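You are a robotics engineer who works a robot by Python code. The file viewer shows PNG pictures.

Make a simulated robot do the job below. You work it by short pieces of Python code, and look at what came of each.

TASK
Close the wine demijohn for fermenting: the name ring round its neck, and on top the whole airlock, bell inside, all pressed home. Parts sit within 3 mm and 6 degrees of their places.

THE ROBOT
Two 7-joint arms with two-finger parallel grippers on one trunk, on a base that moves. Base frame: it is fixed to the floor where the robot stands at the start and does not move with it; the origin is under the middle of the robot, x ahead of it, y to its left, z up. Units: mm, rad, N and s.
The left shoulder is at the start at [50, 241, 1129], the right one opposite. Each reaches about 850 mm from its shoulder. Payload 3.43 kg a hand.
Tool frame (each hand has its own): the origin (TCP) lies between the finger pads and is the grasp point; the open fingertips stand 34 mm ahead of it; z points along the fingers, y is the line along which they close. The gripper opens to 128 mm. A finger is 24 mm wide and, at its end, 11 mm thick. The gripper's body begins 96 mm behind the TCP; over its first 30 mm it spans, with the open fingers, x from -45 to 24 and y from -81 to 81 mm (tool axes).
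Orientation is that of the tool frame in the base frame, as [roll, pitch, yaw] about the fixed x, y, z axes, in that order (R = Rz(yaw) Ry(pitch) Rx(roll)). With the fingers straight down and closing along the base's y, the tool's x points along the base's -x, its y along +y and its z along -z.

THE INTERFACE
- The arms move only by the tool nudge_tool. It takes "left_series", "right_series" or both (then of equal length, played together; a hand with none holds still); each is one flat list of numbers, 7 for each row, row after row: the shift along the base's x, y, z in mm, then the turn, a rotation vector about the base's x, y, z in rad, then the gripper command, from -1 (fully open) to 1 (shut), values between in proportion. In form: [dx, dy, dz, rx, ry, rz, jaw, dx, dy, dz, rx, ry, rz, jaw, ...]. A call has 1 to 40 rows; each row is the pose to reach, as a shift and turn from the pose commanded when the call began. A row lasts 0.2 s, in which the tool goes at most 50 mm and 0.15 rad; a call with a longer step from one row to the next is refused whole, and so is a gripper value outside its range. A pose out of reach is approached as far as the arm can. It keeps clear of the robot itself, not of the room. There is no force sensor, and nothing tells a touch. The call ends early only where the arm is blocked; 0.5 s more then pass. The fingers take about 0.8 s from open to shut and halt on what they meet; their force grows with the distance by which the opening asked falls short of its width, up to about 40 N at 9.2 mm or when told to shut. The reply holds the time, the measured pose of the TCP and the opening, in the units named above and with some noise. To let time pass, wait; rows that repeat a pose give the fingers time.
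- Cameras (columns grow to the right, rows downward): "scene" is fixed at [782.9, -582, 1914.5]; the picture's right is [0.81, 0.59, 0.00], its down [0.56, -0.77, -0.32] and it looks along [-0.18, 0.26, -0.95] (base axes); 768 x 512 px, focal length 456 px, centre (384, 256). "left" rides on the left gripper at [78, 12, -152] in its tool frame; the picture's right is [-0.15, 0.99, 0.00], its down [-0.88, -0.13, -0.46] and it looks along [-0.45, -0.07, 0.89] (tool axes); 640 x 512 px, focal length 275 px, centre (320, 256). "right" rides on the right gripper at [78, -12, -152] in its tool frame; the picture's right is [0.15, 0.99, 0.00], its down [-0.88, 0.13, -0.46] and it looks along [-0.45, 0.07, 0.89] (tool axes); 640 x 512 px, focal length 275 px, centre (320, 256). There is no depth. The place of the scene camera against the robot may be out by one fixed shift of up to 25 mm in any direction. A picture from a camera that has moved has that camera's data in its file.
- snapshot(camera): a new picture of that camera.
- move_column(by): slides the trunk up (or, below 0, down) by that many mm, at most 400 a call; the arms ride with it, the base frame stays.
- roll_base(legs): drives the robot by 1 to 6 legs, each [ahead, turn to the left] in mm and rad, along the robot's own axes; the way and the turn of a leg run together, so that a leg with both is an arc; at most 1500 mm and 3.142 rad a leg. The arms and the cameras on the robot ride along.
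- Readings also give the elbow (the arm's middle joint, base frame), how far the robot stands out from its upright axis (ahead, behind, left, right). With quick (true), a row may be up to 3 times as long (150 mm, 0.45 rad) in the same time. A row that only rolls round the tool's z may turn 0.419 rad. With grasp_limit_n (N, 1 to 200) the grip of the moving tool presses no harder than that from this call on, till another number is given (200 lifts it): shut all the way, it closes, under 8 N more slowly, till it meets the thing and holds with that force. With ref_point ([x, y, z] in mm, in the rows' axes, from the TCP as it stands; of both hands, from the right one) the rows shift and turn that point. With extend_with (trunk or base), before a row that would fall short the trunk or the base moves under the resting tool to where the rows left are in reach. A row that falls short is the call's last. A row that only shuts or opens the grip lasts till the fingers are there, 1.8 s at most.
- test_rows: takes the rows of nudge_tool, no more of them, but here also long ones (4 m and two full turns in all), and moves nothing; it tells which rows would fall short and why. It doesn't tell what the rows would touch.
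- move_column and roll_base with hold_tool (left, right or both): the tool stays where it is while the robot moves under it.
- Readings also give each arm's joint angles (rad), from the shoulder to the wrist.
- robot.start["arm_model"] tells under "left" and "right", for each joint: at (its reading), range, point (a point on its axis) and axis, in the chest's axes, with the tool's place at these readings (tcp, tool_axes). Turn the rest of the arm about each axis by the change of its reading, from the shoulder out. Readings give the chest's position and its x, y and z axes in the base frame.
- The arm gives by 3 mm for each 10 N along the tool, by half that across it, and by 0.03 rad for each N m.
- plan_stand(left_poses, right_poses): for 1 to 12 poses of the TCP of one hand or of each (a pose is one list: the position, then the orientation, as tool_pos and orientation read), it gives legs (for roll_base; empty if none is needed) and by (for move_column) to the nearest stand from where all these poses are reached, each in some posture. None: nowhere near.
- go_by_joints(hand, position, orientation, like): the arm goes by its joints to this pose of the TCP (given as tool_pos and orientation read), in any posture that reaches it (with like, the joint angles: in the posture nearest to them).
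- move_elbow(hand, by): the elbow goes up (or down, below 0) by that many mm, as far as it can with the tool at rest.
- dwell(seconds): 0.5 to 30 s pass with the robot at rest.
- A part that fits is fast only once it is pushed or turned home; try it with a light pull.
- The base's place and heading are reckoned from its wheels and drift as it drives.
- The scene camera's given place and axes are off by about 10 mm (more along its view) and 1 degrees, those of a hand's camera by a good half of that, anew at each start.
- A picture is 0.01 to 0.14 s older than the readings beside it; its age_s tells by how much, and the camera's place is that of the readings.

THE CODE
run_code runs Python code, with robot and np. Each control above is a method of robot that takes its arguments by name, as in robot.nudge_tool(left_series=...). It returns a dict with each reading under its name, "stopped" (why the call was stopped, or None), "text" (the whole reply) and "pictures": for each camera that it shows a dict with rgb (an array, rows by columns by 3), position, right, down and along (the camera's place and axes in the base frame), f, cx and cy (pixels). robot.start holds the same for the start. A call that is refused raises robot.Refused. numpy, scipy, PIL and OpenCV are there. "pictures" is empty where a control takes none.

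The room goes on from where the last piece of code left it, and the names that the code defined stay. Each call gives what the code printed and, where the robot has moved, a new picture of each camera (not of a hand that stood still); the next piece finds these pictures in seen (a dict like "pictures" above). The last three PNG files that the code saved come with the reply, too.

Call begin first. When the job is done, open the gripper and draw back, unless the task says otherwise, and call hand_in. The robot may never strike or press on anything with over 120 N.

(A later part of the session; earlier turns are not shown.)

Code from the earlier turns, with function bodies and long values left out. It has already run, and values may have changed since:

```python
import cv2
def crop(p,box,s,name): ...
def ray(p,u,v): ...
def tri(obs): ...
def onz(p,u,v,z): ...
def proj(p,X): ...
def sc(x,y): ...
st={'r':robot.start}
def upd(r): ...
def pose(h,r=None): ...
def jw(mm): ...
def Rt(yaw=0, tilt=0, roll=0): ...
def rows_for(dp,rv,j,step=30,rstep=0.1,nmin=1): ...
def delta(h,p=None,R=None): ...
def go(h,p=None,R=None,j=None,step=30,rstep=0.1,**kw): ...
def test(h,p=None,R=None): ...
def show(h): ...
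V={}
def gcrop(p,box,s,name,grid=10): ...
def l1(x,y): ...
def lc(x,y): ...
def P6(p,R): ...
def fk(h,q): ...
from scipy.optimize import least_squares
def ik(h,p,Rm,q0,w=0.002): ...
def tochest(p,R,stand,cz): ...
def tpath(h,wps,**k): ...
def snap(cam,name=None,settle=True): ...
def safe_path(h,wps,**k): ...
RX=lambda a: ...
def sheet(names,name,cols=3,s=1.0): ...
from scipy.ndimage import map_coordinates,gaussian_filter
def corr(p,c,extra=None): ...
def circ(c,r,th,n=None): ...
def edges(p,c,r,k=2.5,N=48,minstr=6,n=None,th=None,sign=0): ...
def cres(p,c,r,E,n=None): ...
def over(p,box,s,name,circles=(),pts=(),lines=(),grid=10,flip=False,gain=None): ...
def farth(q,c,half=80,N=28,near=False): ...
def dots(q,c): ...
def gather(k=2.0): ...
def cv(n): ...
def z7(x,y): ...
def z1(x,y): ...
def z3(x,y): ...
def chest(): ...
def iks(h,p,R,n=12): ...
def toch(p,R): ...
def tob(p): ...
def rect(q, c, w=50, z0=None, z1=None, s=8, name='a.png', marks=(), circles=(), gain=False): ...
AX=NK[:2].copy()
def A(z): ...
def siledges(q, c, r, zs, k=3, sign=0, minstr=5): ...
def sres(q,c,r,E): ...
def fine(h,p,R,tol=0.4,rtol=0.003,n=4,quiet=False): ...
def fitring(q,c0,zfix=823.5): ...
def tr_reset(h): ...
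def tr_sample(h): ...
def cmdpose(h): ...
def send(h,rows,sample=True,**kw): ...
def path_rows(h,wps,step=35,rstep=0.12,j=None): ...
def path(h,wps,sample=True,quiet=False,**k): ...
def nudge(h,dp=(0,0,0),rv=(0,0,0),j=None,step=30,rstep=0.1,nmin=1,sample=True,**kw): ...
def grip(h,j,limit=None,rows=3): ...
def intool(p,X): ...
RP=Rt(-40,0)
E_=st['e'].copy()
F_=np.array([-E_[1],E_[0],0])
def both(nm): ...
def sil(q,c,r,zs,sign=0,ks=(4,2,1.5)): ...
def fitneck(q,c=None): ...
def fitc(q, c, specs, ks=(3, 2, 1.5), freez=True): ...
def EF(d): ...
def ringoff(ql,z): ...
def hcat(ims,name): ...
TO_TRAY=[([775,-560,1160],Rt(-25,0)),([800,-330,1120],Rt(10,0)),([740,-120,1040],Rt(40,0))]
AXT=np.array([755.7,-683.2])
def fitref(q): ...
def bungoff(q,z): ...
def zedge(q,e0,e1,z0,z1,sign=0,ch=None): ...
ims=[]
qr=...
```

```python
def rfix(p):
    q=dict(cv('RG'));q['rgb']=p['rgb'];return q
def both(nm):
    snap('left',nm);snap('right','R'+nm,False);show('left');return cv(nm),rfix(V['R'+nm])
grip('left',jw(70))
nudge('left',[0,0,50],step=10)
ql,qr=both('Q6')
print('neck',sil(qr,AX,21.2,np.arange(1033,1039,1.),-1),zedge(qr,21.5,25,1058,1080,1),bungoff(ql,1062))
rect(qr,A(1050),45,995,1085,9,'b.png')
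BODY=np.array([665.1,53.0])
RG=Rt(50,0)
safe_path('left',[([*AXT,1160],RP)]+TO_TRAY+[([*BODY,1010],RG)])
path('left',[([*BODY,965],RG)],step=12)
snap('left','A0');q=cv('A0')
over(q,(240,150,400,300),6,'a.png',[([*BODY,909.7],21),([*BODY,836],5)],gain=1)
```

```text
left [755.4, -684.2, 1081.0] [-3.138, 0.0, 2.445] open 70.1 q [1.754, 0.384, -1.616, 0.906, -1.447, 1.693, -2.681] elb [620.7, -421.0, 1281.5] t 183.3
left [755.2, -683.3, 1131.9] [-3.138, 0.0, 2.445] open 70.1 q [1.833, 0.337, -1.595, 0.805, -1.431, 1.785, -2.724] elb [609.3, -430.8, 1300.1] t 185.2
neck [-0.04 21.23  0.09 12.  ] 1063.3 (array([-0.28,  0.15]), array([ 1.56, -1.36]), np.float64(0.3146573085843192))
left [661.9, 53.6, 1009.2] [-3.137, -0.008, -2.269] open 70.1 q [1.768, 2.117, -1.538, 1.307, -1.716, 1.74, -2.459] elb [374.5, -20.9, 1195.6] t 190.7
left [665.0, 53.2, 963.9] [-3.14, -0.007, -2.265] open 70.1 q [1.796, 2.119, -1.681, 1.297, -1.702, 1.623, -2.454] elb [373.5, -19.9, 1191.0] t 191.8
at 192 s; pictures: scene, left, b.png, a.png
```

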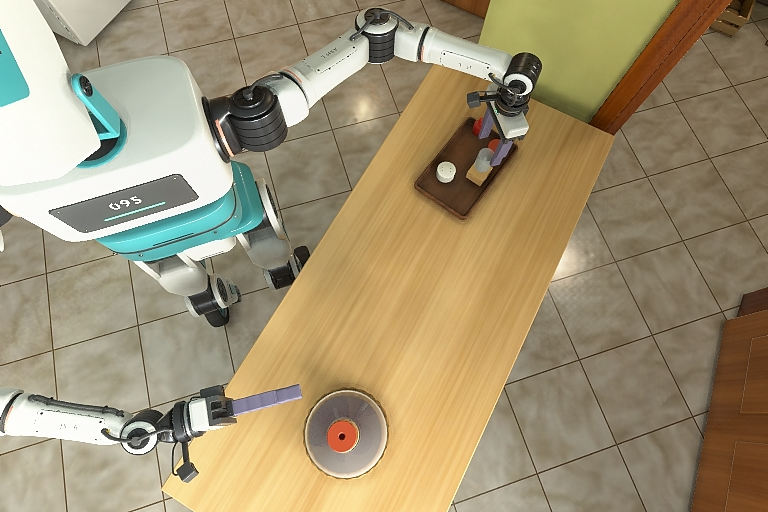

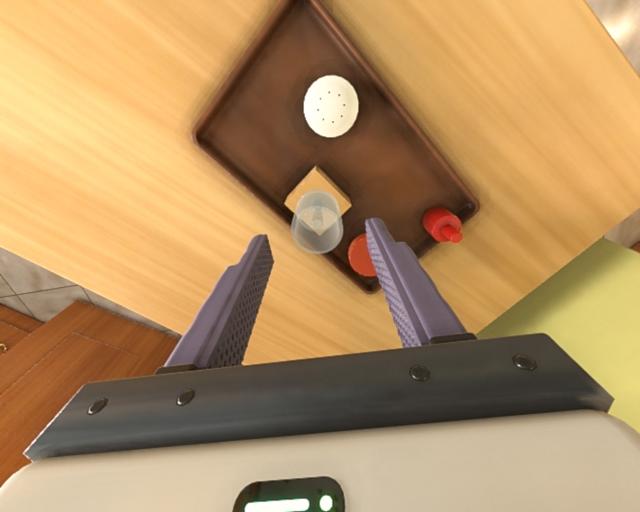

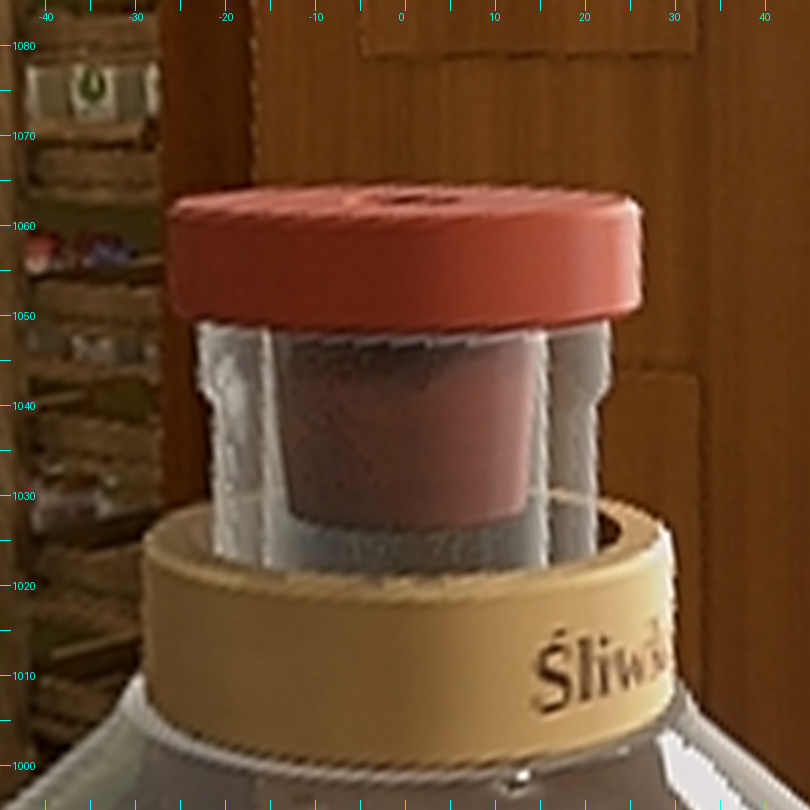

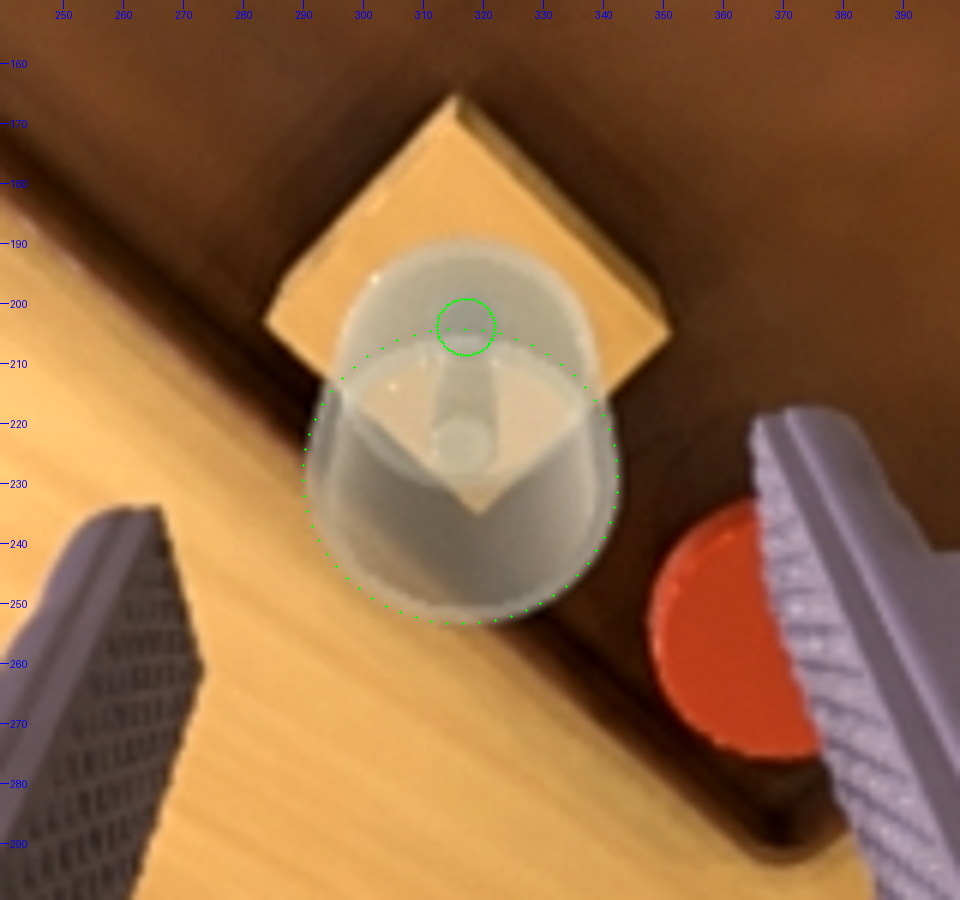

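```python
names=['T0','T1','T2','T3','T4','T7','G0','G2','G3','G4','A0']
y=np.array([665.1,53,909.7,21,665.1,53,856])
for k in (3,2,1.5):
    G={}
    for n in names:
        q=cv(n);G[n,0]=edges(q,y[:3],y[3],k,th=farth(q,y[:3],80,24),minstr=4);G[n,1]=edges(q,y[4:7],y[3],k,th=farth(q,y[:3],60,24,near=True),minstr=4)
    s=least_squares(lambda y:np.concatenate([np.r_[cres(cv(n),y[:3],y[3],G[n,0]),cres(cv(n),y[4:7],y[3],G[n,1])] for n in names]),y,loss='soft_l1',f_scale=.4);y=s.x;print(y,s.fun.std())
a=rect(cv('T7'),[665,53,870],40,815,925,7,None,circles=[(y[:3],y[3]),(y[4:7],y[3])])
b=rect(cv('L1'),[671,63,870],40,815,935,7,None)
c=over(cv('G4'),(320,90,510,260),5,None,[(y[:3],y[3]),(y[4:7],y[3])],gain=1)
hcat([a,c],'a.png');BY=y
```

```text
[665.26  52.67 909.91  20.89 665.44  52.73 857.83] 1.0873198170697382
[665.37  52.66 910.29  20.89 665.48  52.65 858.19] 0.6619867996131154
[665.4   52.61 910.52  20.82 665.51  52.56 857.98] 0.5150462215518604
at 192 s; pictures: a.png
```

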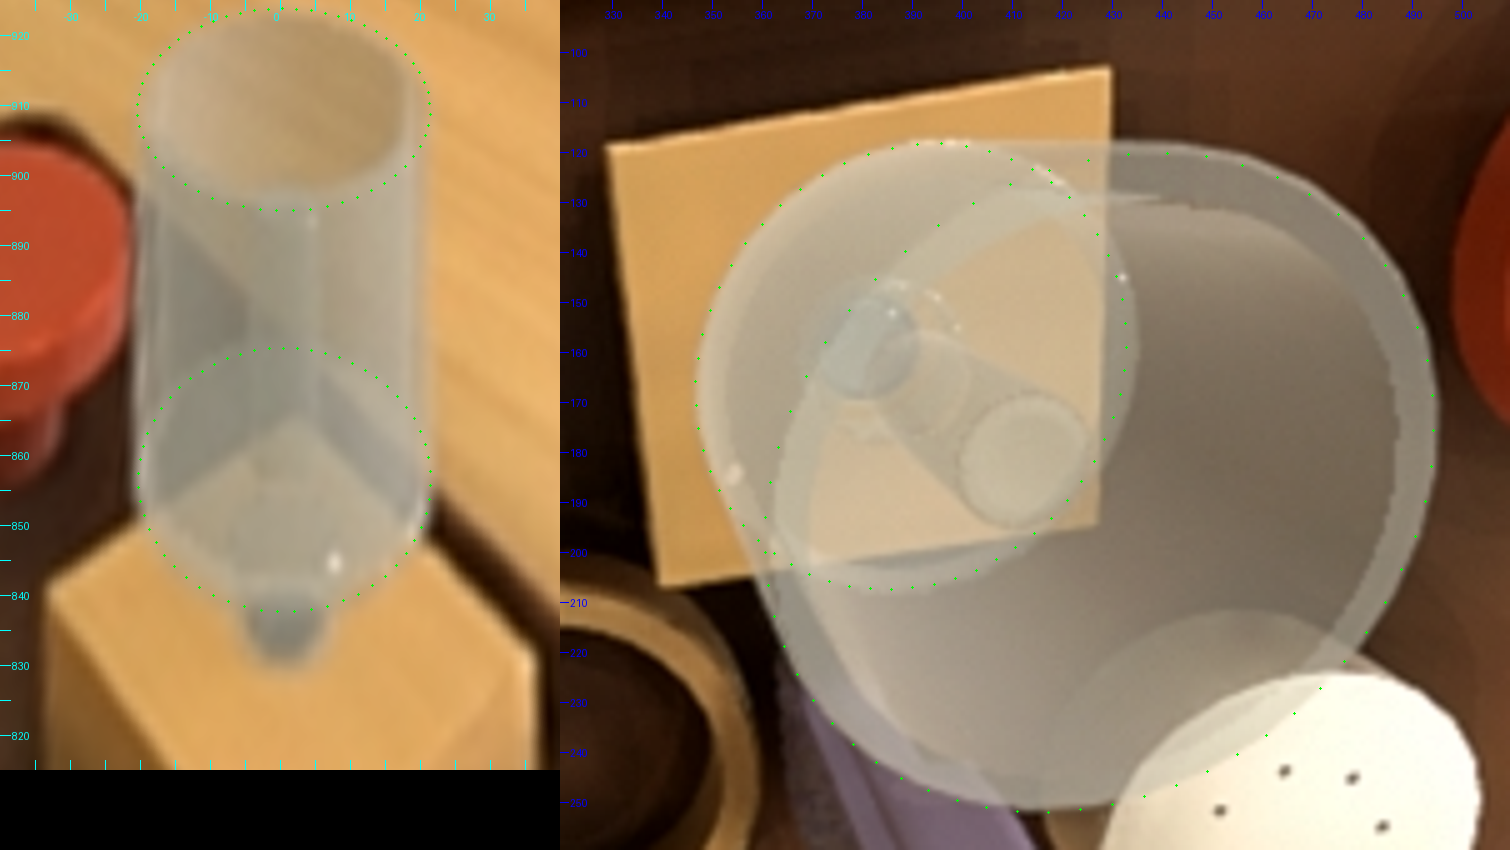

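```python
BODY=np.array([665.4,52.6])
grip('left',jw(60))
path('left',[([*BODY,948],RG)],step=8)
bspec=[(0,20.85,'far',80,0),(-52.5,20.85,'near',60,0)]
snap('left','A1');c,sd=fitc(cv('A1'),[*BODY,910.4],bspec,freez=False);print(c,sd)
assert np.linalg.norm(c[:2]-BODY)<3 and sd<.9
path('left',[([*BODY,903],RG)],step=7)
snap('left','A2');c,sd=fitc(cv('A2'),[*BODY,910.4],bspec,freez=False);print(c,sd)
over(cv('A2'),(250,170,390,330),6,'a.png',[(c,20.85),(c-[0,0,52.5],20.85)],gain=1)
```

```text
left [665.0, 53.1, 964.2] [-3.14, -0.007, -2.265] open 60.2 q [1.796, 2.119, -1.679, 1.297, -1.702, 1.621, -2.454] elb [373.5, -19.9, 1191.0] t 193.8
left [666.2, 52.0, 949.4] [-3.14, -0.007, -2.265] open 60.2 q [1.803, 2.121, -1.733, 1.292, -1.691, 1.574, -2.454] elb [371.9, -22.0, 1188.0] t 194.9
[665.14  52.43 910.4 ] 0.13479405755476628
left [665.6, 52.9, 903.8] [-3.14, -0.007, -2.265] open 60.2 q [1.847, 2.119, -1.883, 1.265, -1.679, 1.459, -2.459] elb [375.2, -24.5, 1176.6] t 197.2
[666.15  52.4  910.4 ] 0.11713347256999285
at 198 s; pictures: scene, left, a.png
```

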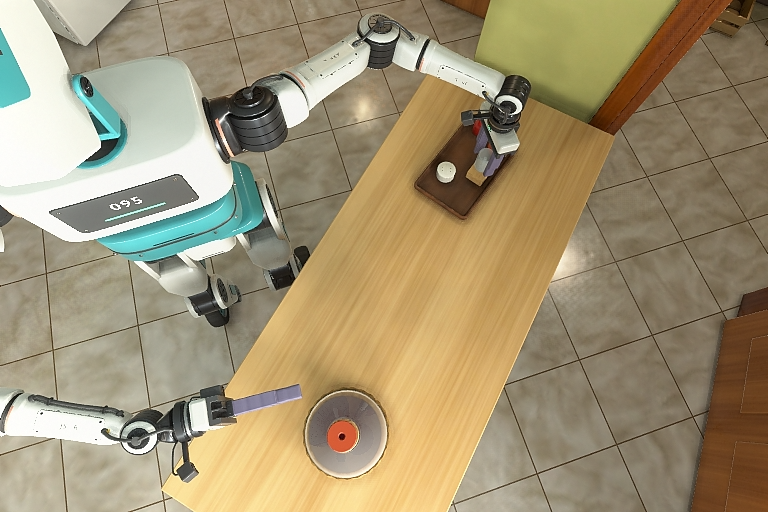

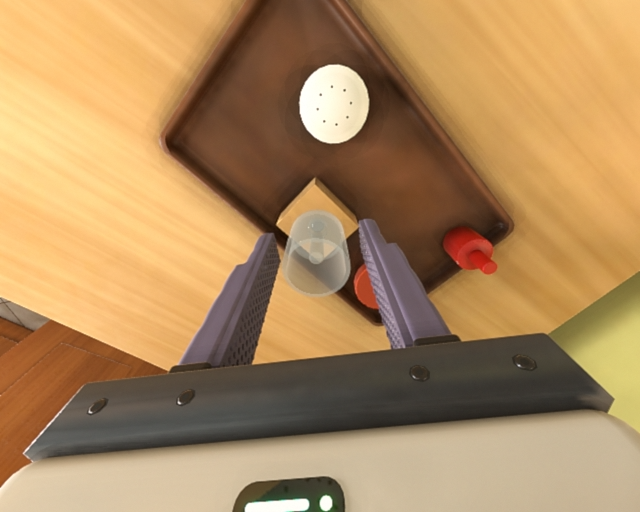

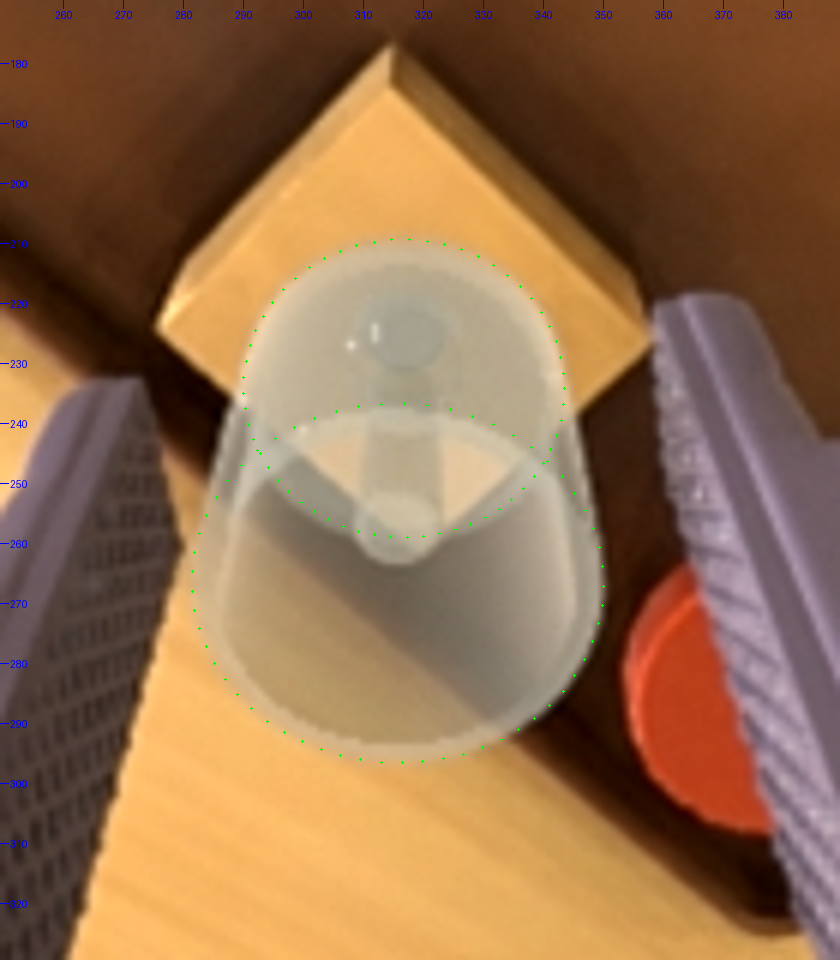

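```python
grip('left',1.0,limit=30)
snap('left','A3')
nudge('left',[0,0,15],step=3)
snap('left','A4')
nudge('left',[0,0,35],step=4)
snap('left','A5');show('left')
blk=[[640.7,27.7,835.7],[688.8,25.7,835.7],[642.3,78.8,835.7]]
hcat([over(cv(n),(250,150,390,320),4,None,pts=blk) for n in ('A3','A4','A5')],'a.png')
```

```text
left [665.2, 52.9, 903.9] [-3.139, -0.002, -2.268] open 40.1 q [1.843, 2.121, -1.881, 1.272, -1.681, 1.456, -2.457] elb [374.7, -22.5, 1176.3] t 199.2
left [665.3, 53.0, 953.5] [-3.139, -0.002, -2.268] open 40.1 q [1.829, 2.124, -1.738, 1.295, -1.71, 1.585, -2.456] elb [372.9, -23.8, 1187.0] t 204.2
at 204 s; pictures: scene, left, a.png
```

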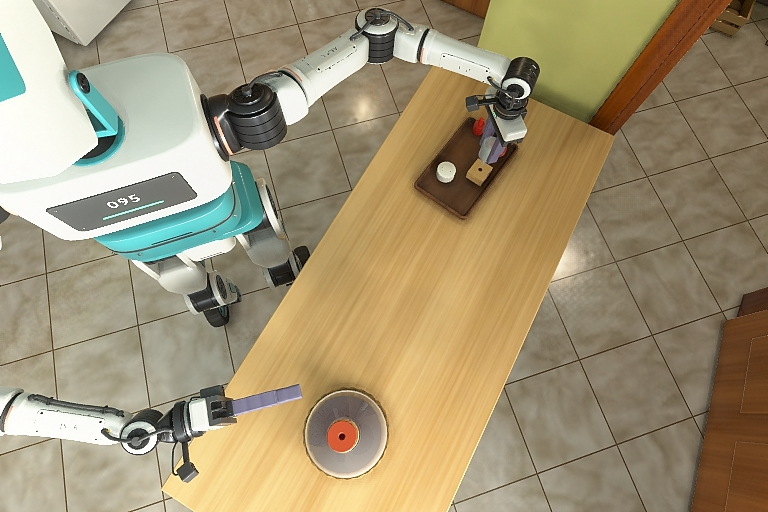

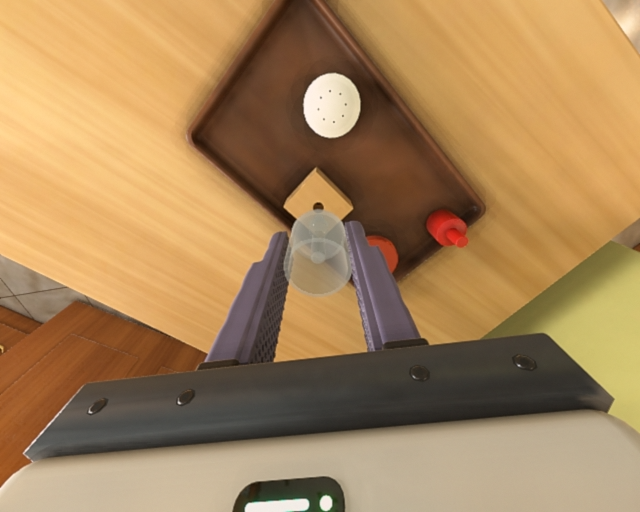

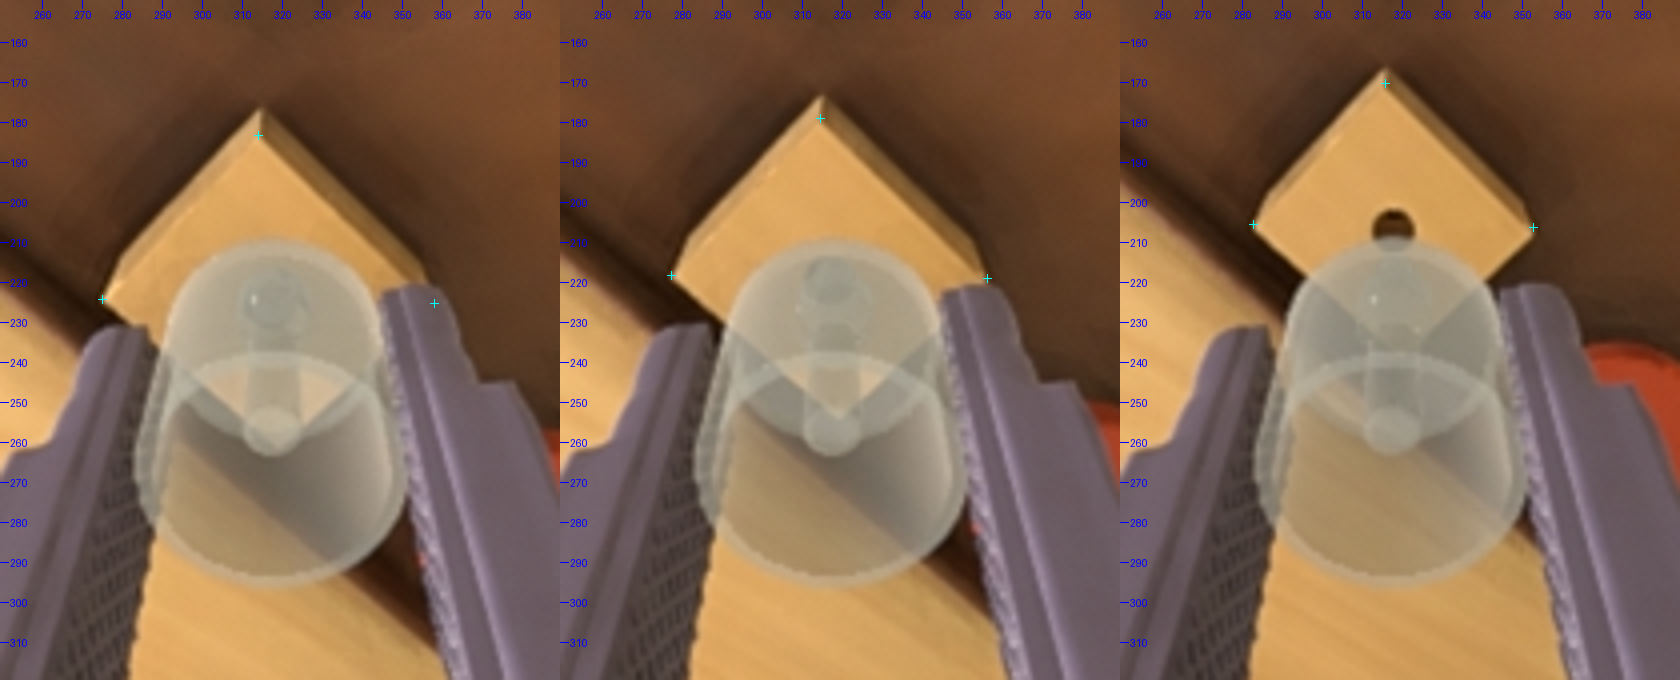

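```python
path('left',[([*BODY,1010],RG)],step=15)
TO_JAR2=[([740,-120,1080],Rt(40,0)),([800,-330,1150],Rt(10,0)),([775,-560,1190],Rt(-25,0))]
safe_path('left',TO_JAR2+[([*AXT,1185],RP)])
ql,qr=both('S0')
rect(qr,A(1050),45,1045,1205,7,'b.png')
```

```text
left [664.9, 52.5, 1009.8] [-3.139, -0.002, -2.268] open 40.1 q [1.765, 2.108, -1.543, 1.302, -1.716, 1.731, -2.454] elb [377.1, -21.8, 1198.8] t 205.3
left [756.5, -685.3, 1185.3] [3.139, 0.006, 2.44] open 40.1 q [1.904, 0.262, -1.576, 0.658, -1.438, 1.871, -2.796] elb [594.7, -443.2, 1329.3] t 210.7
left [756.7, -685.8, 1185.3] [3.141, 0.006, 2.441] open 40.1 q [1.904, 0.26, -1.576, 0.654, -1.438, 1.871, -2.798] elb [597.5, -448.4, 1330.3] t 211.2
at 211 s; pictures: scene, left, b.png
```

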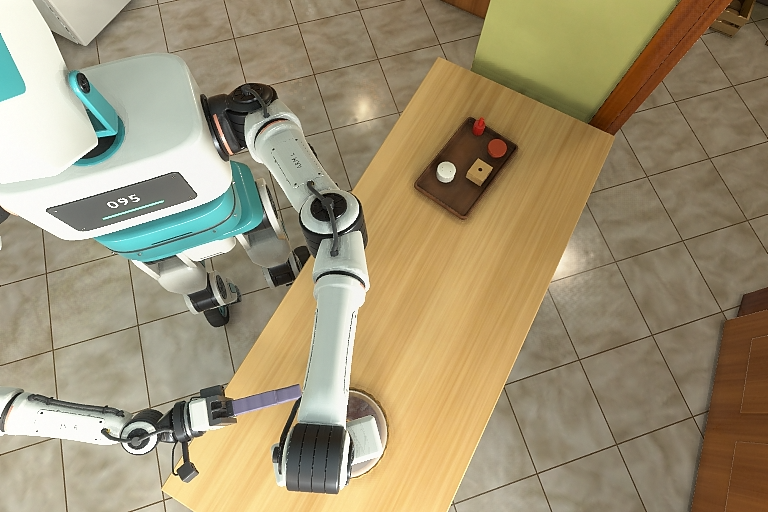

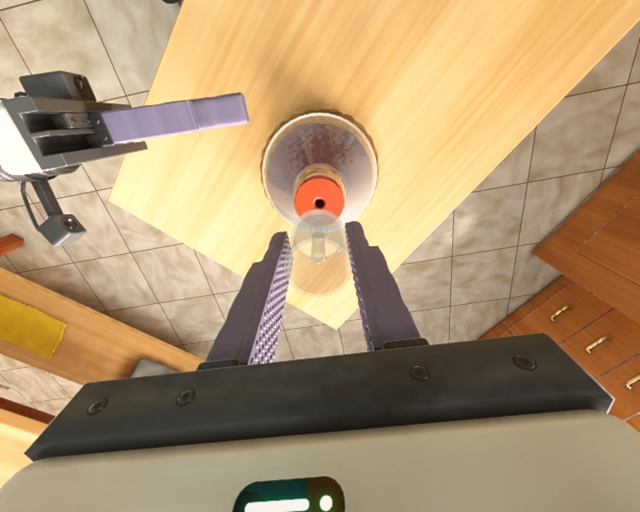

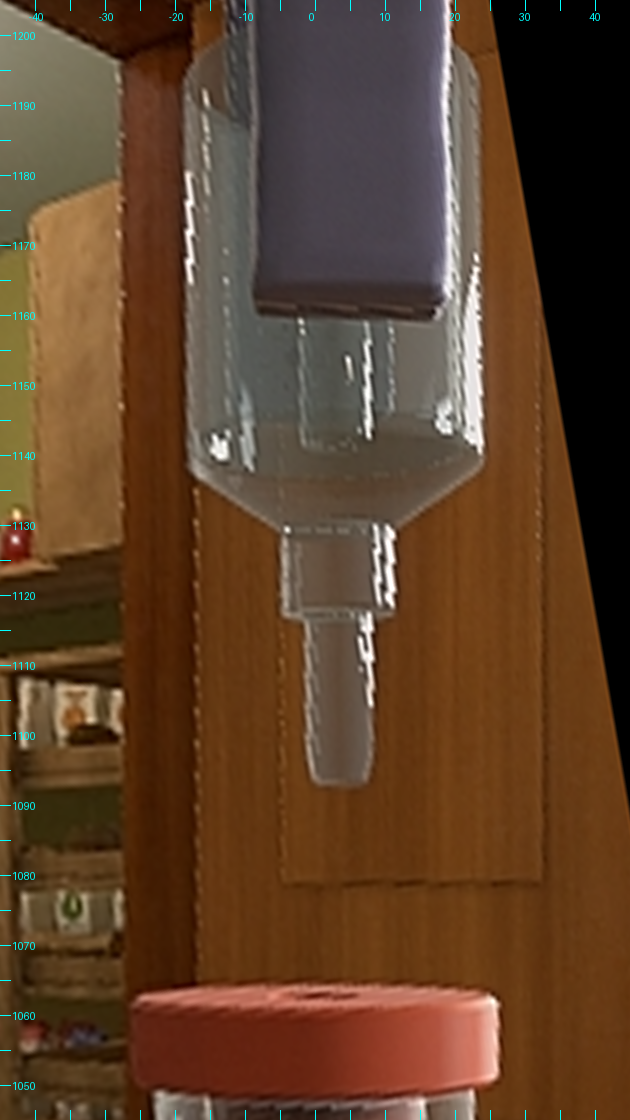

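```python
def tocam(q,X): return np.array([q['right'],q['down'],q['along']])@(np.array(X,float)-q['position'])
def fromcam(q,x): return q['position']+np.array([q['right'],q['down'],q['along']]).T@x
tips_=[]
for n,dz in (('A3',0),('A4',15),('A5',50)):
    q=cv(n)
    ct,sd=fitc(q,[*BODY,910.4+dz],[(0,20.85,'far',75,0)],freez=False);cb_,sd2=fitc(q,[*BODY,857.9+dz],[(0,20.85,'near',75,0)],freez=False)
    cm,sd3=fitc(q,[*BODY,910.4+dz],bspec,freez=False)
    print(n,ct,cb_,cm,sd,sd2,sd3);tips_.append([tocam(q,cm-[0,0,100]),tocam(q,cm)])
tipC,topC=np.mean(tips_,0);print(np.array(tips_))
def holepos(q):
    c,sd=fitc(q,[*AX,1062.3],[(0,25.8,'near',100,0)],freez=False) if False else (None,None)
    return fitref(q)
print(EF(fromcam(ql,tipC)[:2]-fitref(ql)),EF(fromcam(ql,topC)[:2]-fitref(ql)),fromcam(ql,tipC))
```

```text
A3 [664.5   53.44 910.4 ] [664.69  53.48 857.9 ] [664.6   53.48 910.4 ] 0.2291878769126288 0.14133669696414503 0.1545735117227963
A4 [664.5   53.06 925.4 ] [664.97  53.5  872.9 ] [664.79  53.3  925.4 ] 0.2535331095395408 0.10909560132929973 0.16632744809831668
A5 [663.52  53.57 960.4 ] [666.15  53.94 907.9 ] [666.08  54.04 960.4 ] 0.559489308085874 0.24742397512215894 0.1987315561063973
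[[[ -1.23 -37.8  256.09]
  [ -1.56   7.49 166.93]]

 [[ -1.48 -37.8  255.08]
  [ -1.5    7.49 165.92]]

 [[ -1.28 -37.84 256.33]
  [ -1.6    7.38 167.14]]]
[ 3.59 -0.53] [ 3.1  -0.96] [ 755.7  -685.72 1090.18]
at 211 s; pictures: none, as the robot has not moved
```

```python
nudge('left',-2.8*E_+0.5*F_+[0,0,-25],0.008*F_,step=5)
ql,qr=both('S1')
def stemoff(ql,qr,ztip):
    print('stem',sil(qr,AX,5.2,np.arange(ztip+7,ztip+22,1.),-1,ks=(3,2,1.5)),'cup',sil(qr,AX,21,np.arange(ztip+50,ztip+62,1.),-1),sil(qr,AX,21,np.arange(ztip+85,ztip+97,1.),-1),'neck',sil(qr,AX,21.2,np.arange(1033,1039,1.),-1))
    print('left tip',EF(fromcam(ql,tipC)[:2]-fitref(ql)),'top',EF(fromcam(ql,topC)[:2]-fitref(ql)))
stemoff(ql,qr,1068)
rect(qr,A(1050),35,1045,1125,11,'b.png')
over(ql,(270,170,370,300),7,'a.png',pts=[fromcam(ql,tipC)],gain=1)
```

```text
left [754.8, -680.6, 1160.4] [3.137, -0.005, 2.441] open 40.1 q [1.864, 0.319, -1.576, 0.77, -1.438, 1.834, -2.744] elb [605.9, -434.3, 1317.2] t 213.2
code28:22: RuntimeWarning: invalid value encountered in arccos
  d=np.array(c[:2])-q['position'][:2];D=np.linalg.norm(d);a=np.arctan2(d[1],d[0]);b=np.arccos(-r/D)
numpy/_core/_methods.py:222: RuntimeWarning: Degrees of freedom <= 0 for slice
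  ret = _var(a, axis=axis, dtype=dtype, out=out, ddof=ddof,
numpy/_core/_methods.py:180: RuntimeWarning: invalid value encountered in divide
  arrmean = um.true_divide(arrmean, div, out=arrmean,
numpy/_core/_methods.py:214: RuntimeWarning: invalid value encountered in scalar divide
  ret = ret.dtype.type(ret / rcount)
stem [6552.59 6556.65    0.85   10.  ] cup [2492.5  2504.65    0.78    8.  ] [-712425.47 -709275.95        nan       0.  ] neck [-0.05 21.23  0.08 12.  ]
left tip [-1.87  1.69] top [-1.7   0.96]
at 213 s; pictures: scene, left, b.png, a.png
```

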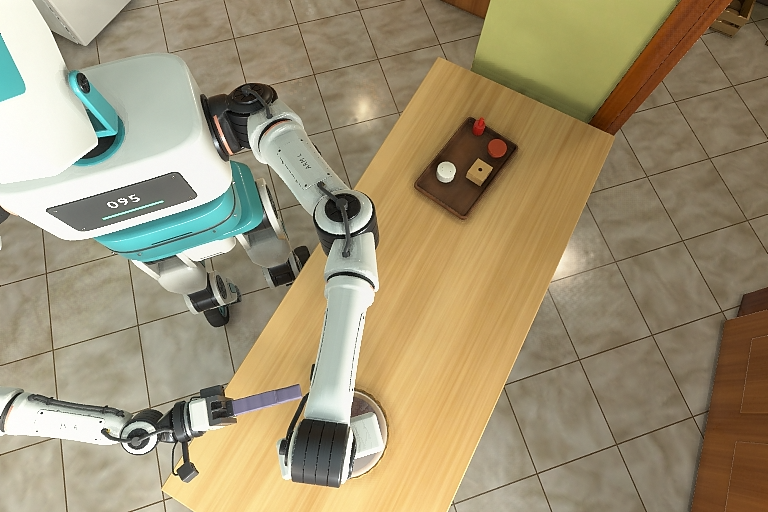

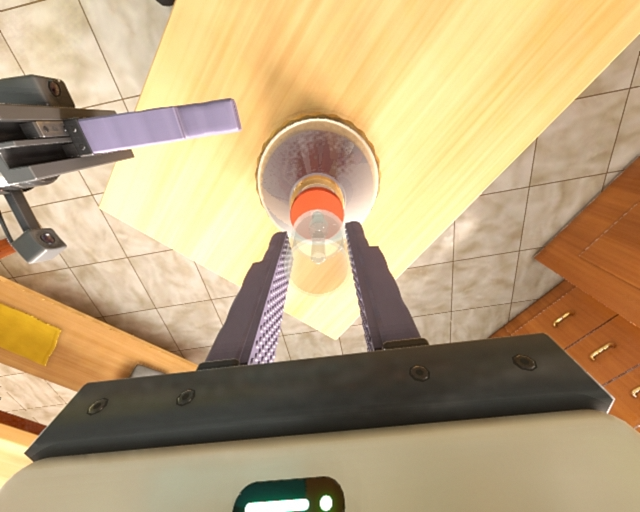

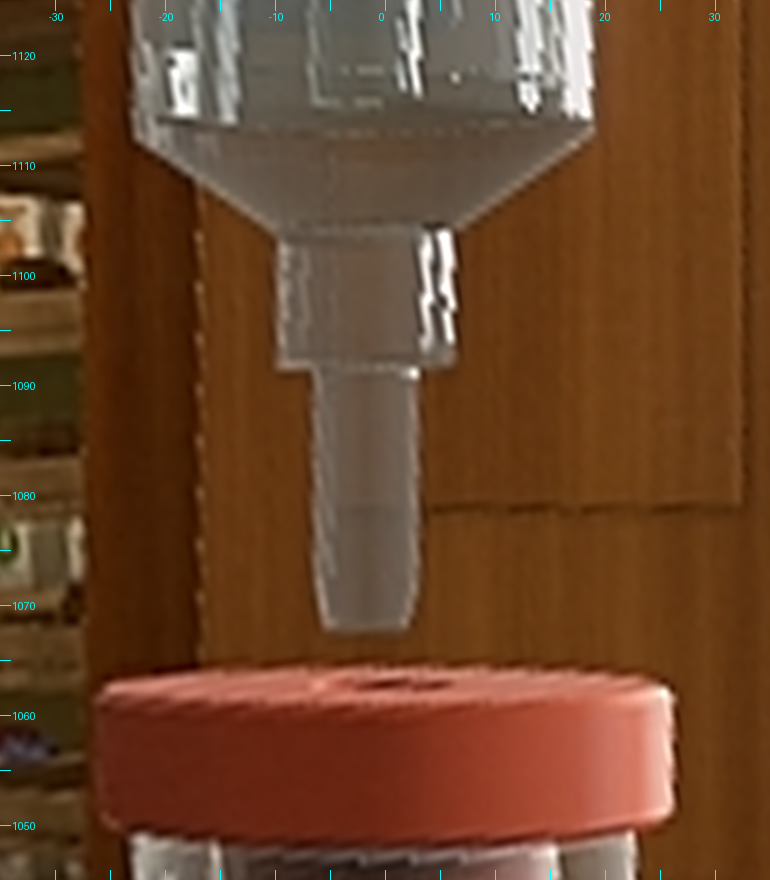

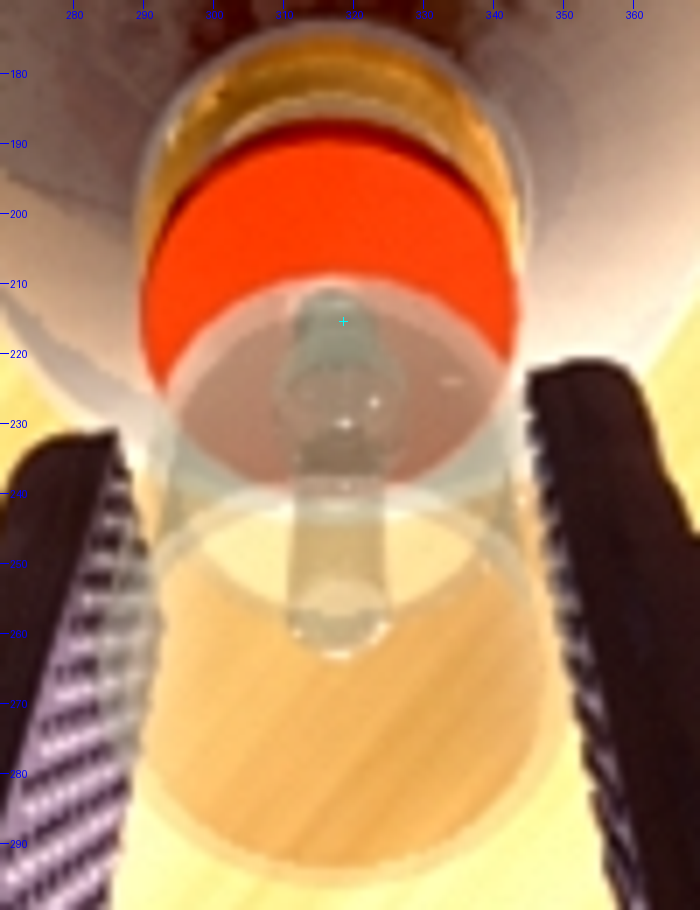

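```python
def stemoff(ql,qr,ztip):
    print('left tip',EF(fromcam(ql,tipC)[:2]-fitref(ql)),'top',EF(fromcam(ql,topC)[:2]-fitref(ql)))
nudge('left',1.4*E_-1.2*F_+[0,0,-2.5],nmin=3)
ql,qr=both('S2');stemoff(ql,qr,1065)
a=rect(qr,A(1050),30,1050,1120,11,None,marks=[A(1062.5),A(1080),A(1100)])
b=over(ql,(280,175,360,260),9,None,pts=[fromcam(ql,tipC)],gain=1);hcat([a,b],'b.png')
```

```text
left [755.3, -684.1, 1156.9] [3.137, -0.005, 2.441] open 40.1 q [1.861, 0.307, -1.578, 0.752, -1.44, 1.831, -2.751] elb [602.4, -438.3, 1312.5] t 214.7
left tip [0.61 0.28] top [ 0.61 -0.43]
at 215 s; pictures: scene, b.png
```

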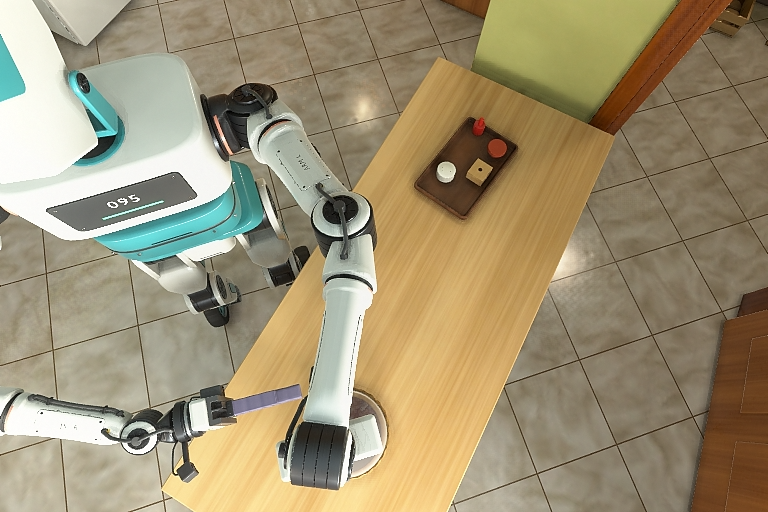

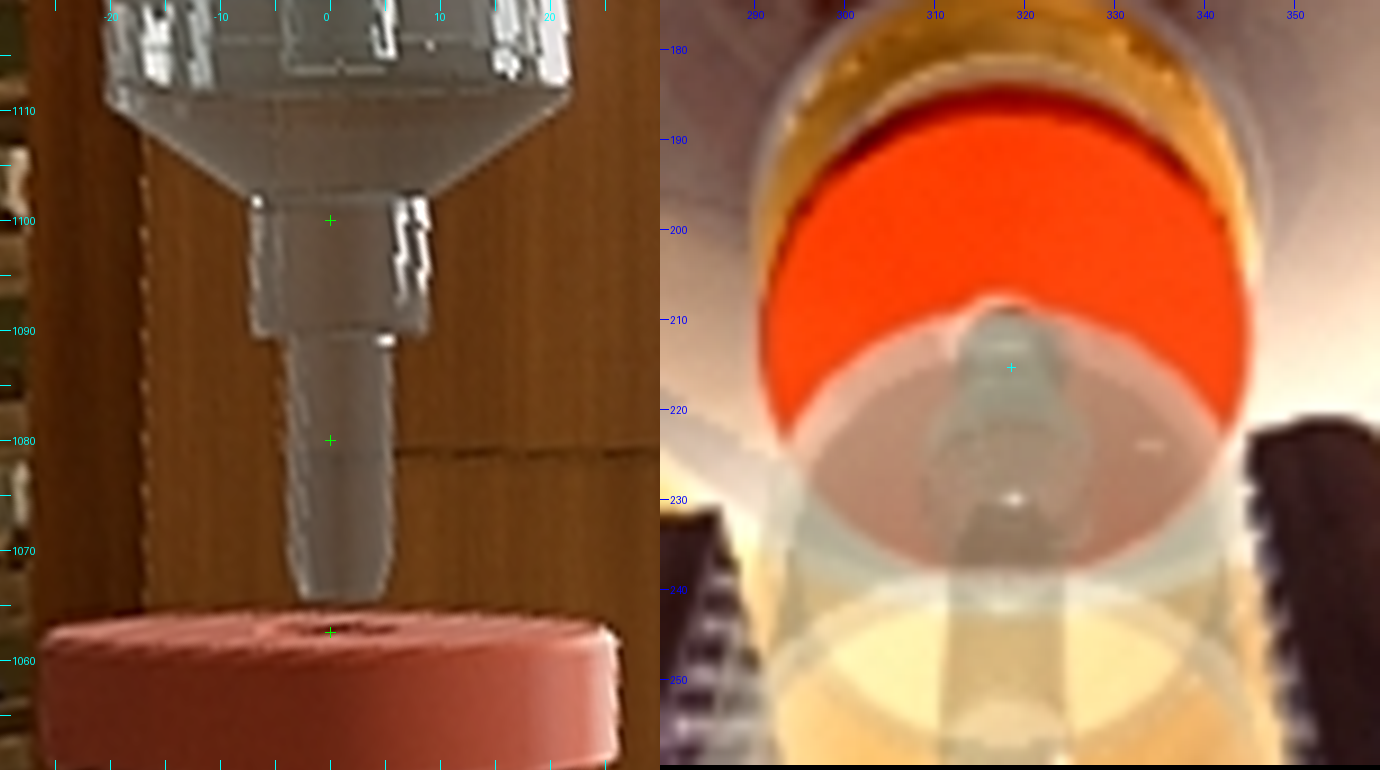

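```python
ims=[]
for i,(dz,de) in enumerate([(-7,-0.5),(-7,0),(-7,0)]):
    nudge('left',de*E_+[0,0,dz],step=1.5,sample=False)
    ql,qr=both('S3%d'%i);stemoff(ql,qr,0)
    print(i,'cmd z',cmdpose('left')[0][2])
    ims.append(rect(qr,A(1050),30,1020,1120,7,None,marks=[A(1062.5),A(1080),A(1100)]))
    if st['r']['left_tool_pos'][2]-cmdpose('left')[0][2]>4: break
hcat(ims,'b.png')
```

```text
left [754.4, -683.6, 1150.3] [3.137, -0.005, 2.441] open 40.1 q [1.848, 0.321, -1.578, 0.784, -1.442, 1.819, -2.735] elb [608.0, -434.8, 1312.6] t 216.5
left tip [-0.09 -0.04] top [ 0.08 -0.57]
0 cmd z 1150.5657019044295
left [754.0, -683.8, 1143.3] [3.137, -0.005, 2.441] open 40.1 q [1.838, 0.332, -1.58, 0.803, -1.443, 1.806, -2.726] elb [606.7, -431.2, 1305.9] t 218.4
left tip [-0.03 -0.3 ] top [ 0.2 -1. ]
1 cmd z 1143.5657019044295
left [754.5, -682.2, 1137.0] [3.137, -0.003, 2.441] open 40.1 q [1.827, 0.344, -1.58, 0.827, -1.445, 1.794, -2.716] elb [610.3, -428.6, 1304.0] t 220.2
left tip [-0.68  0.12] top [-0.43 -0.55]
2 cmd z 1136.5657019044295
at 220 s; pictures: scene, left, b.png
```

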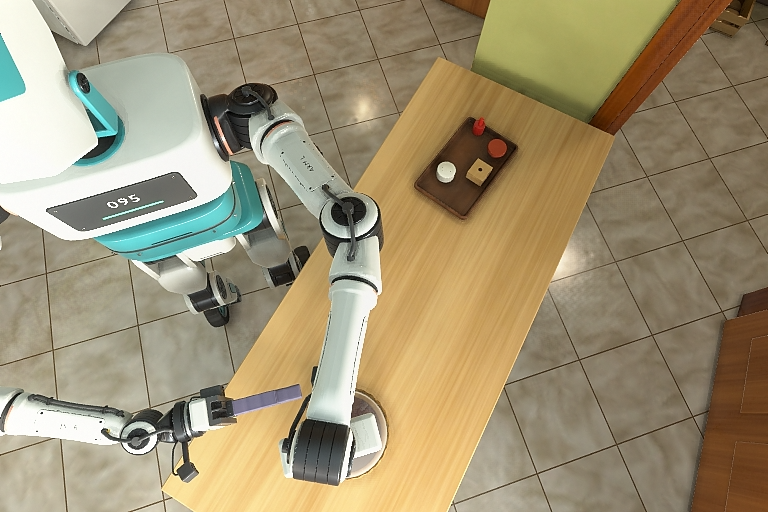

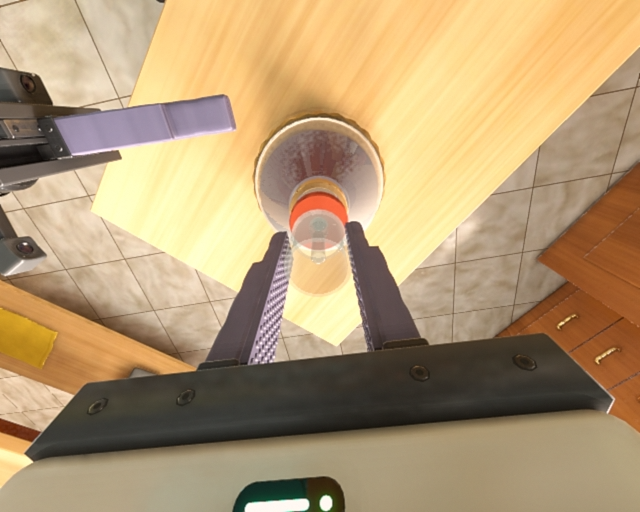

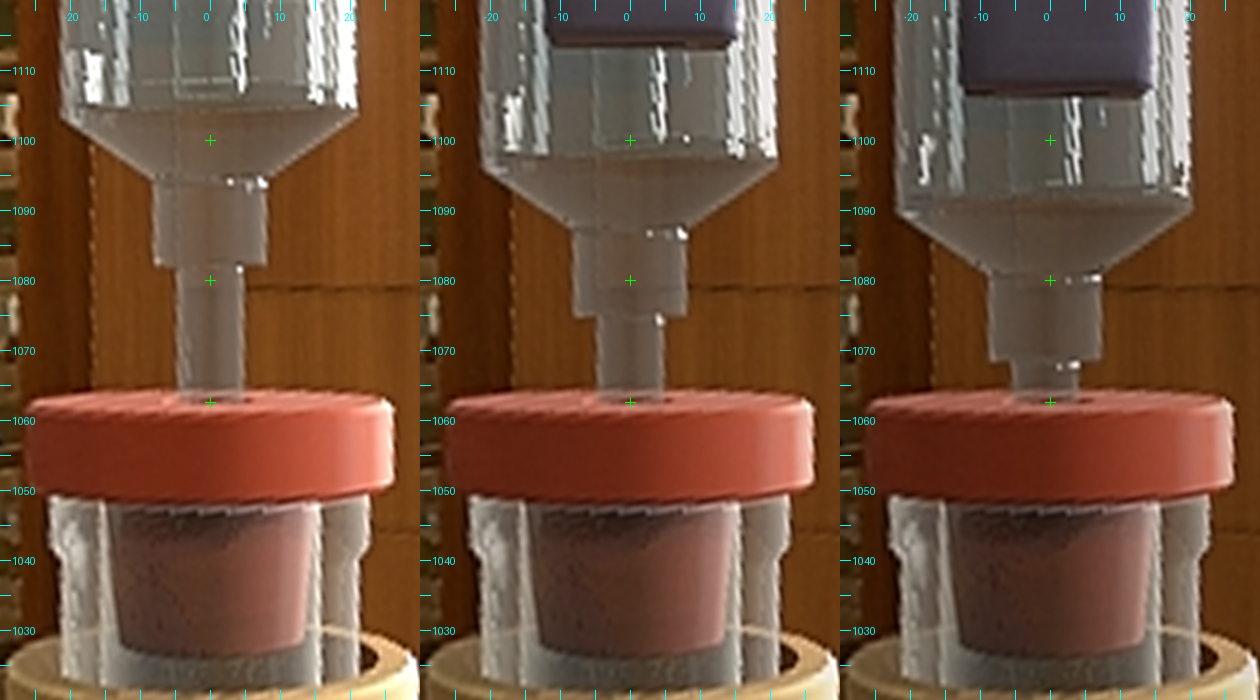

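```python
ims=[]
for i,(dz,de) in enumerate([(-6,0.5),(-3,0),(-3,0),(-3.5,0)]):
    nudge('left',de*E_+[0,0,dz],step=1.5,sample=False)
    ql,qr=both('S4%d'%i);stemoff(ql,qr,0)
    print(i,'cmd z',cmdpose('left')[0][2],'tip',zedge(qr,-8,8,1092,1108))
    ims.append(rect(qr,A(1050),28,1040,1120,7,None,marks=[A(1062.5),A(1080),A(1100)]))
hcat(ims,'b.png')
```

```text
left [754.2, -683.8, 1131.7] [3.139, -0.003, 2.442] open 40.1 q [1.817, 0.346, -1.581, 0.829, -1.447, 1.785, -2.716] elb [613.6, -427.6, 1302.2] t 222.0
left tip [-0.46  0.1 ] top [-0.32 -0.4 ]
0 cmd z 1130.5657019044295 tip 1099.7
left [754.1, -683.7, 1131.7] [3.139, -0.001, 2.442] open 40.1 q [1.817, 0.347, -1.581, 0.833, -1.449, 1.784, -2.714] elb [611.0, -429.5, 1302.5] t 222.9
left tip [-0.41  0.07] top [-0.46 -0.48]
1 cmd z 1127.5657019044295 tip 1099.7
left [753.9, -683.6, 1131.6] [3.139, 0.0, 2.442] open 40.1 q [1.817, 0.349, -1.581, 0.836, -1.449, 1.782, -2.712] elb [610.8, -426.9, 1299.8] t 223.9
left tip [-0.31  0.18] top [-0.4  -0.36]
2 cmd z 1124.5657019044295 tip 1099.2
left [754.2, -681.3, 1131.4] [3.137, 0.004, 2.442] open 40.1 q [1.817, 0.351, -1.58, 0.84, -1.45, 1.78, -2.71] elb [611.7, -425.5, 1302.0] t 225.3
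left tip [-0.32  0.13] top [-0.78 -0.56]
3 cmd z 1121.0657019044295 tip 1099.0
at 225 s; pictures: scene, left, b.png
```

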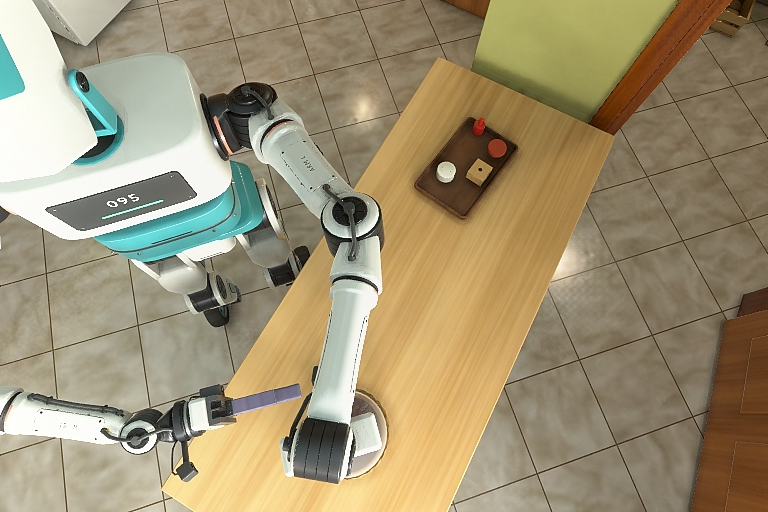

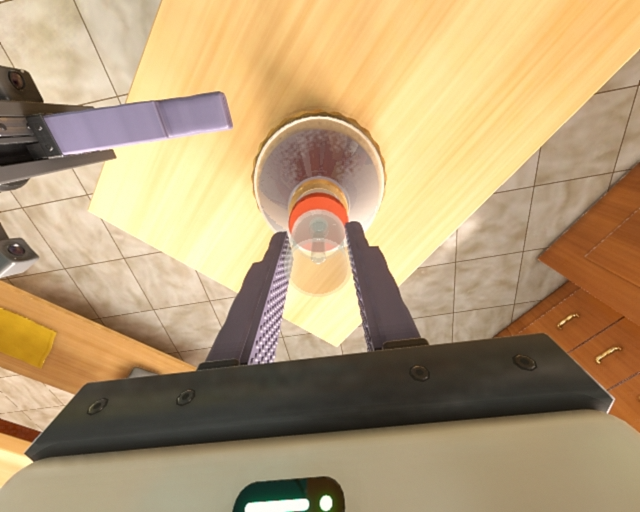

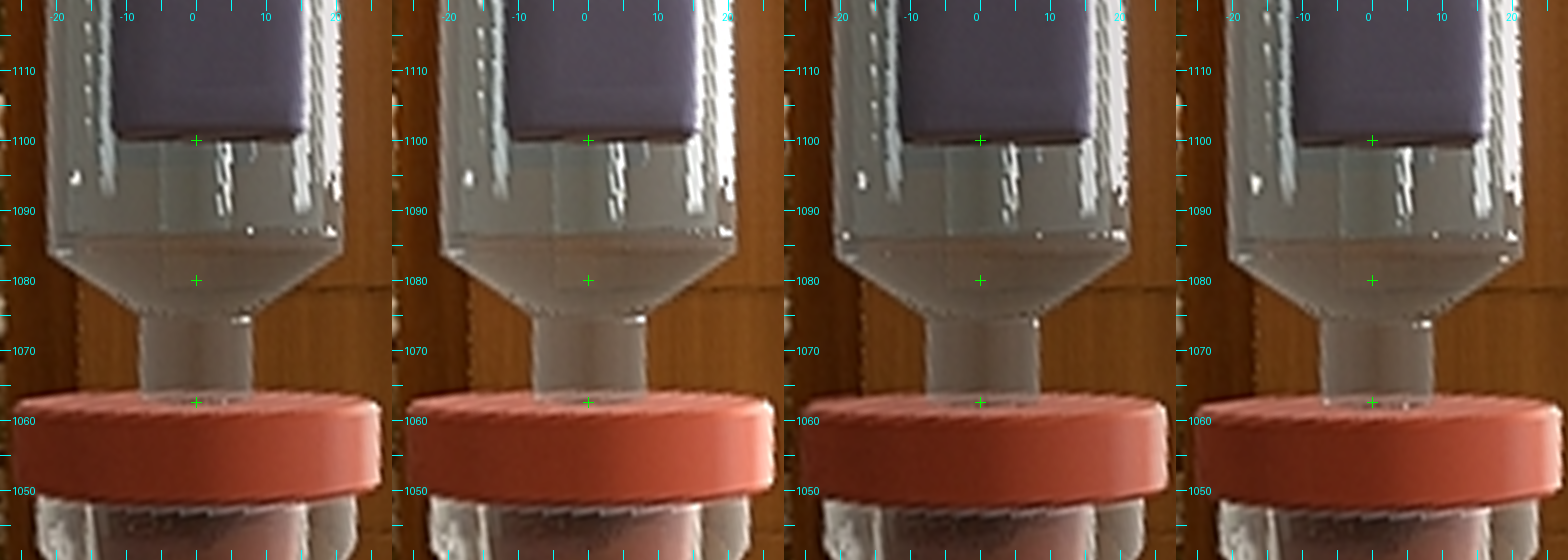

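```python
ims=[]
for i,dz in enumerate([9.7,3.5,-6.5,3]):
    nudge('left',[0,0,dz],step=1.5,sample=False)
    ql,qr=both('S5%d'%i)
    print(i,'cmd z',cmdpose('left')[0][2],'tip',zedge(qr,-8,8,1092,1108),'flange',zedge(qr,21.5,25,1058,1070,1))
    ims.append(rect(qr,A(1050),28,1040,1120,7,None,marks=[A(1062.5),A(1080),A(1100)]))
hcat(ims,'b.png')
```

```text
left [755.0, -683.4, 1131.5] [3.139, -0.003, 2.442] open 40.1 q [1.817, 0.342, -1.581, 0.824, -1.449, 1.787, -2.717] elb [613.2, -428.5, 1299.4] t 227.5
0 cmd z 1130.7657019044295 tip 1099.4 flange 1063.1
left [754.7, -682.5, 1134.3] [3.139, -0.003, 2.442] open 40.1 q [1.822, 0.339, -1.58, 0.819, -1.449, 1.791, -2.721] elb [611.0, -428.0, 1301.0] t 228.8
1 cmd z 1134.2657019044295 tip 1103.3 flange 1066.5
left [754.5, -683.4, 1130.9] [3.14, -0.003, 2.441] open 40.1 q [1.817, 0.346, -1.58, 0.829, -1.45, 1.784, -2.716] elb [612.0, -428.1, 1299.8] t 230.5
2 cmd z 1127.7657019044295 tip 1099.6 flange 1063.3
left [754.4, -683.4, 1130.9] [3.138, -0.003, 2.441] open 40.1 q [1.817, 0.344, -1.58, 0.829, -1.45, 1.785, -2.716] elb [613.2, -429.4, 1300.7] t 231.5
3 cmd z 1130.7657019044295 tip 1099.5 flange 1063.2
at 232 s; pictures: scene, b.png
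```

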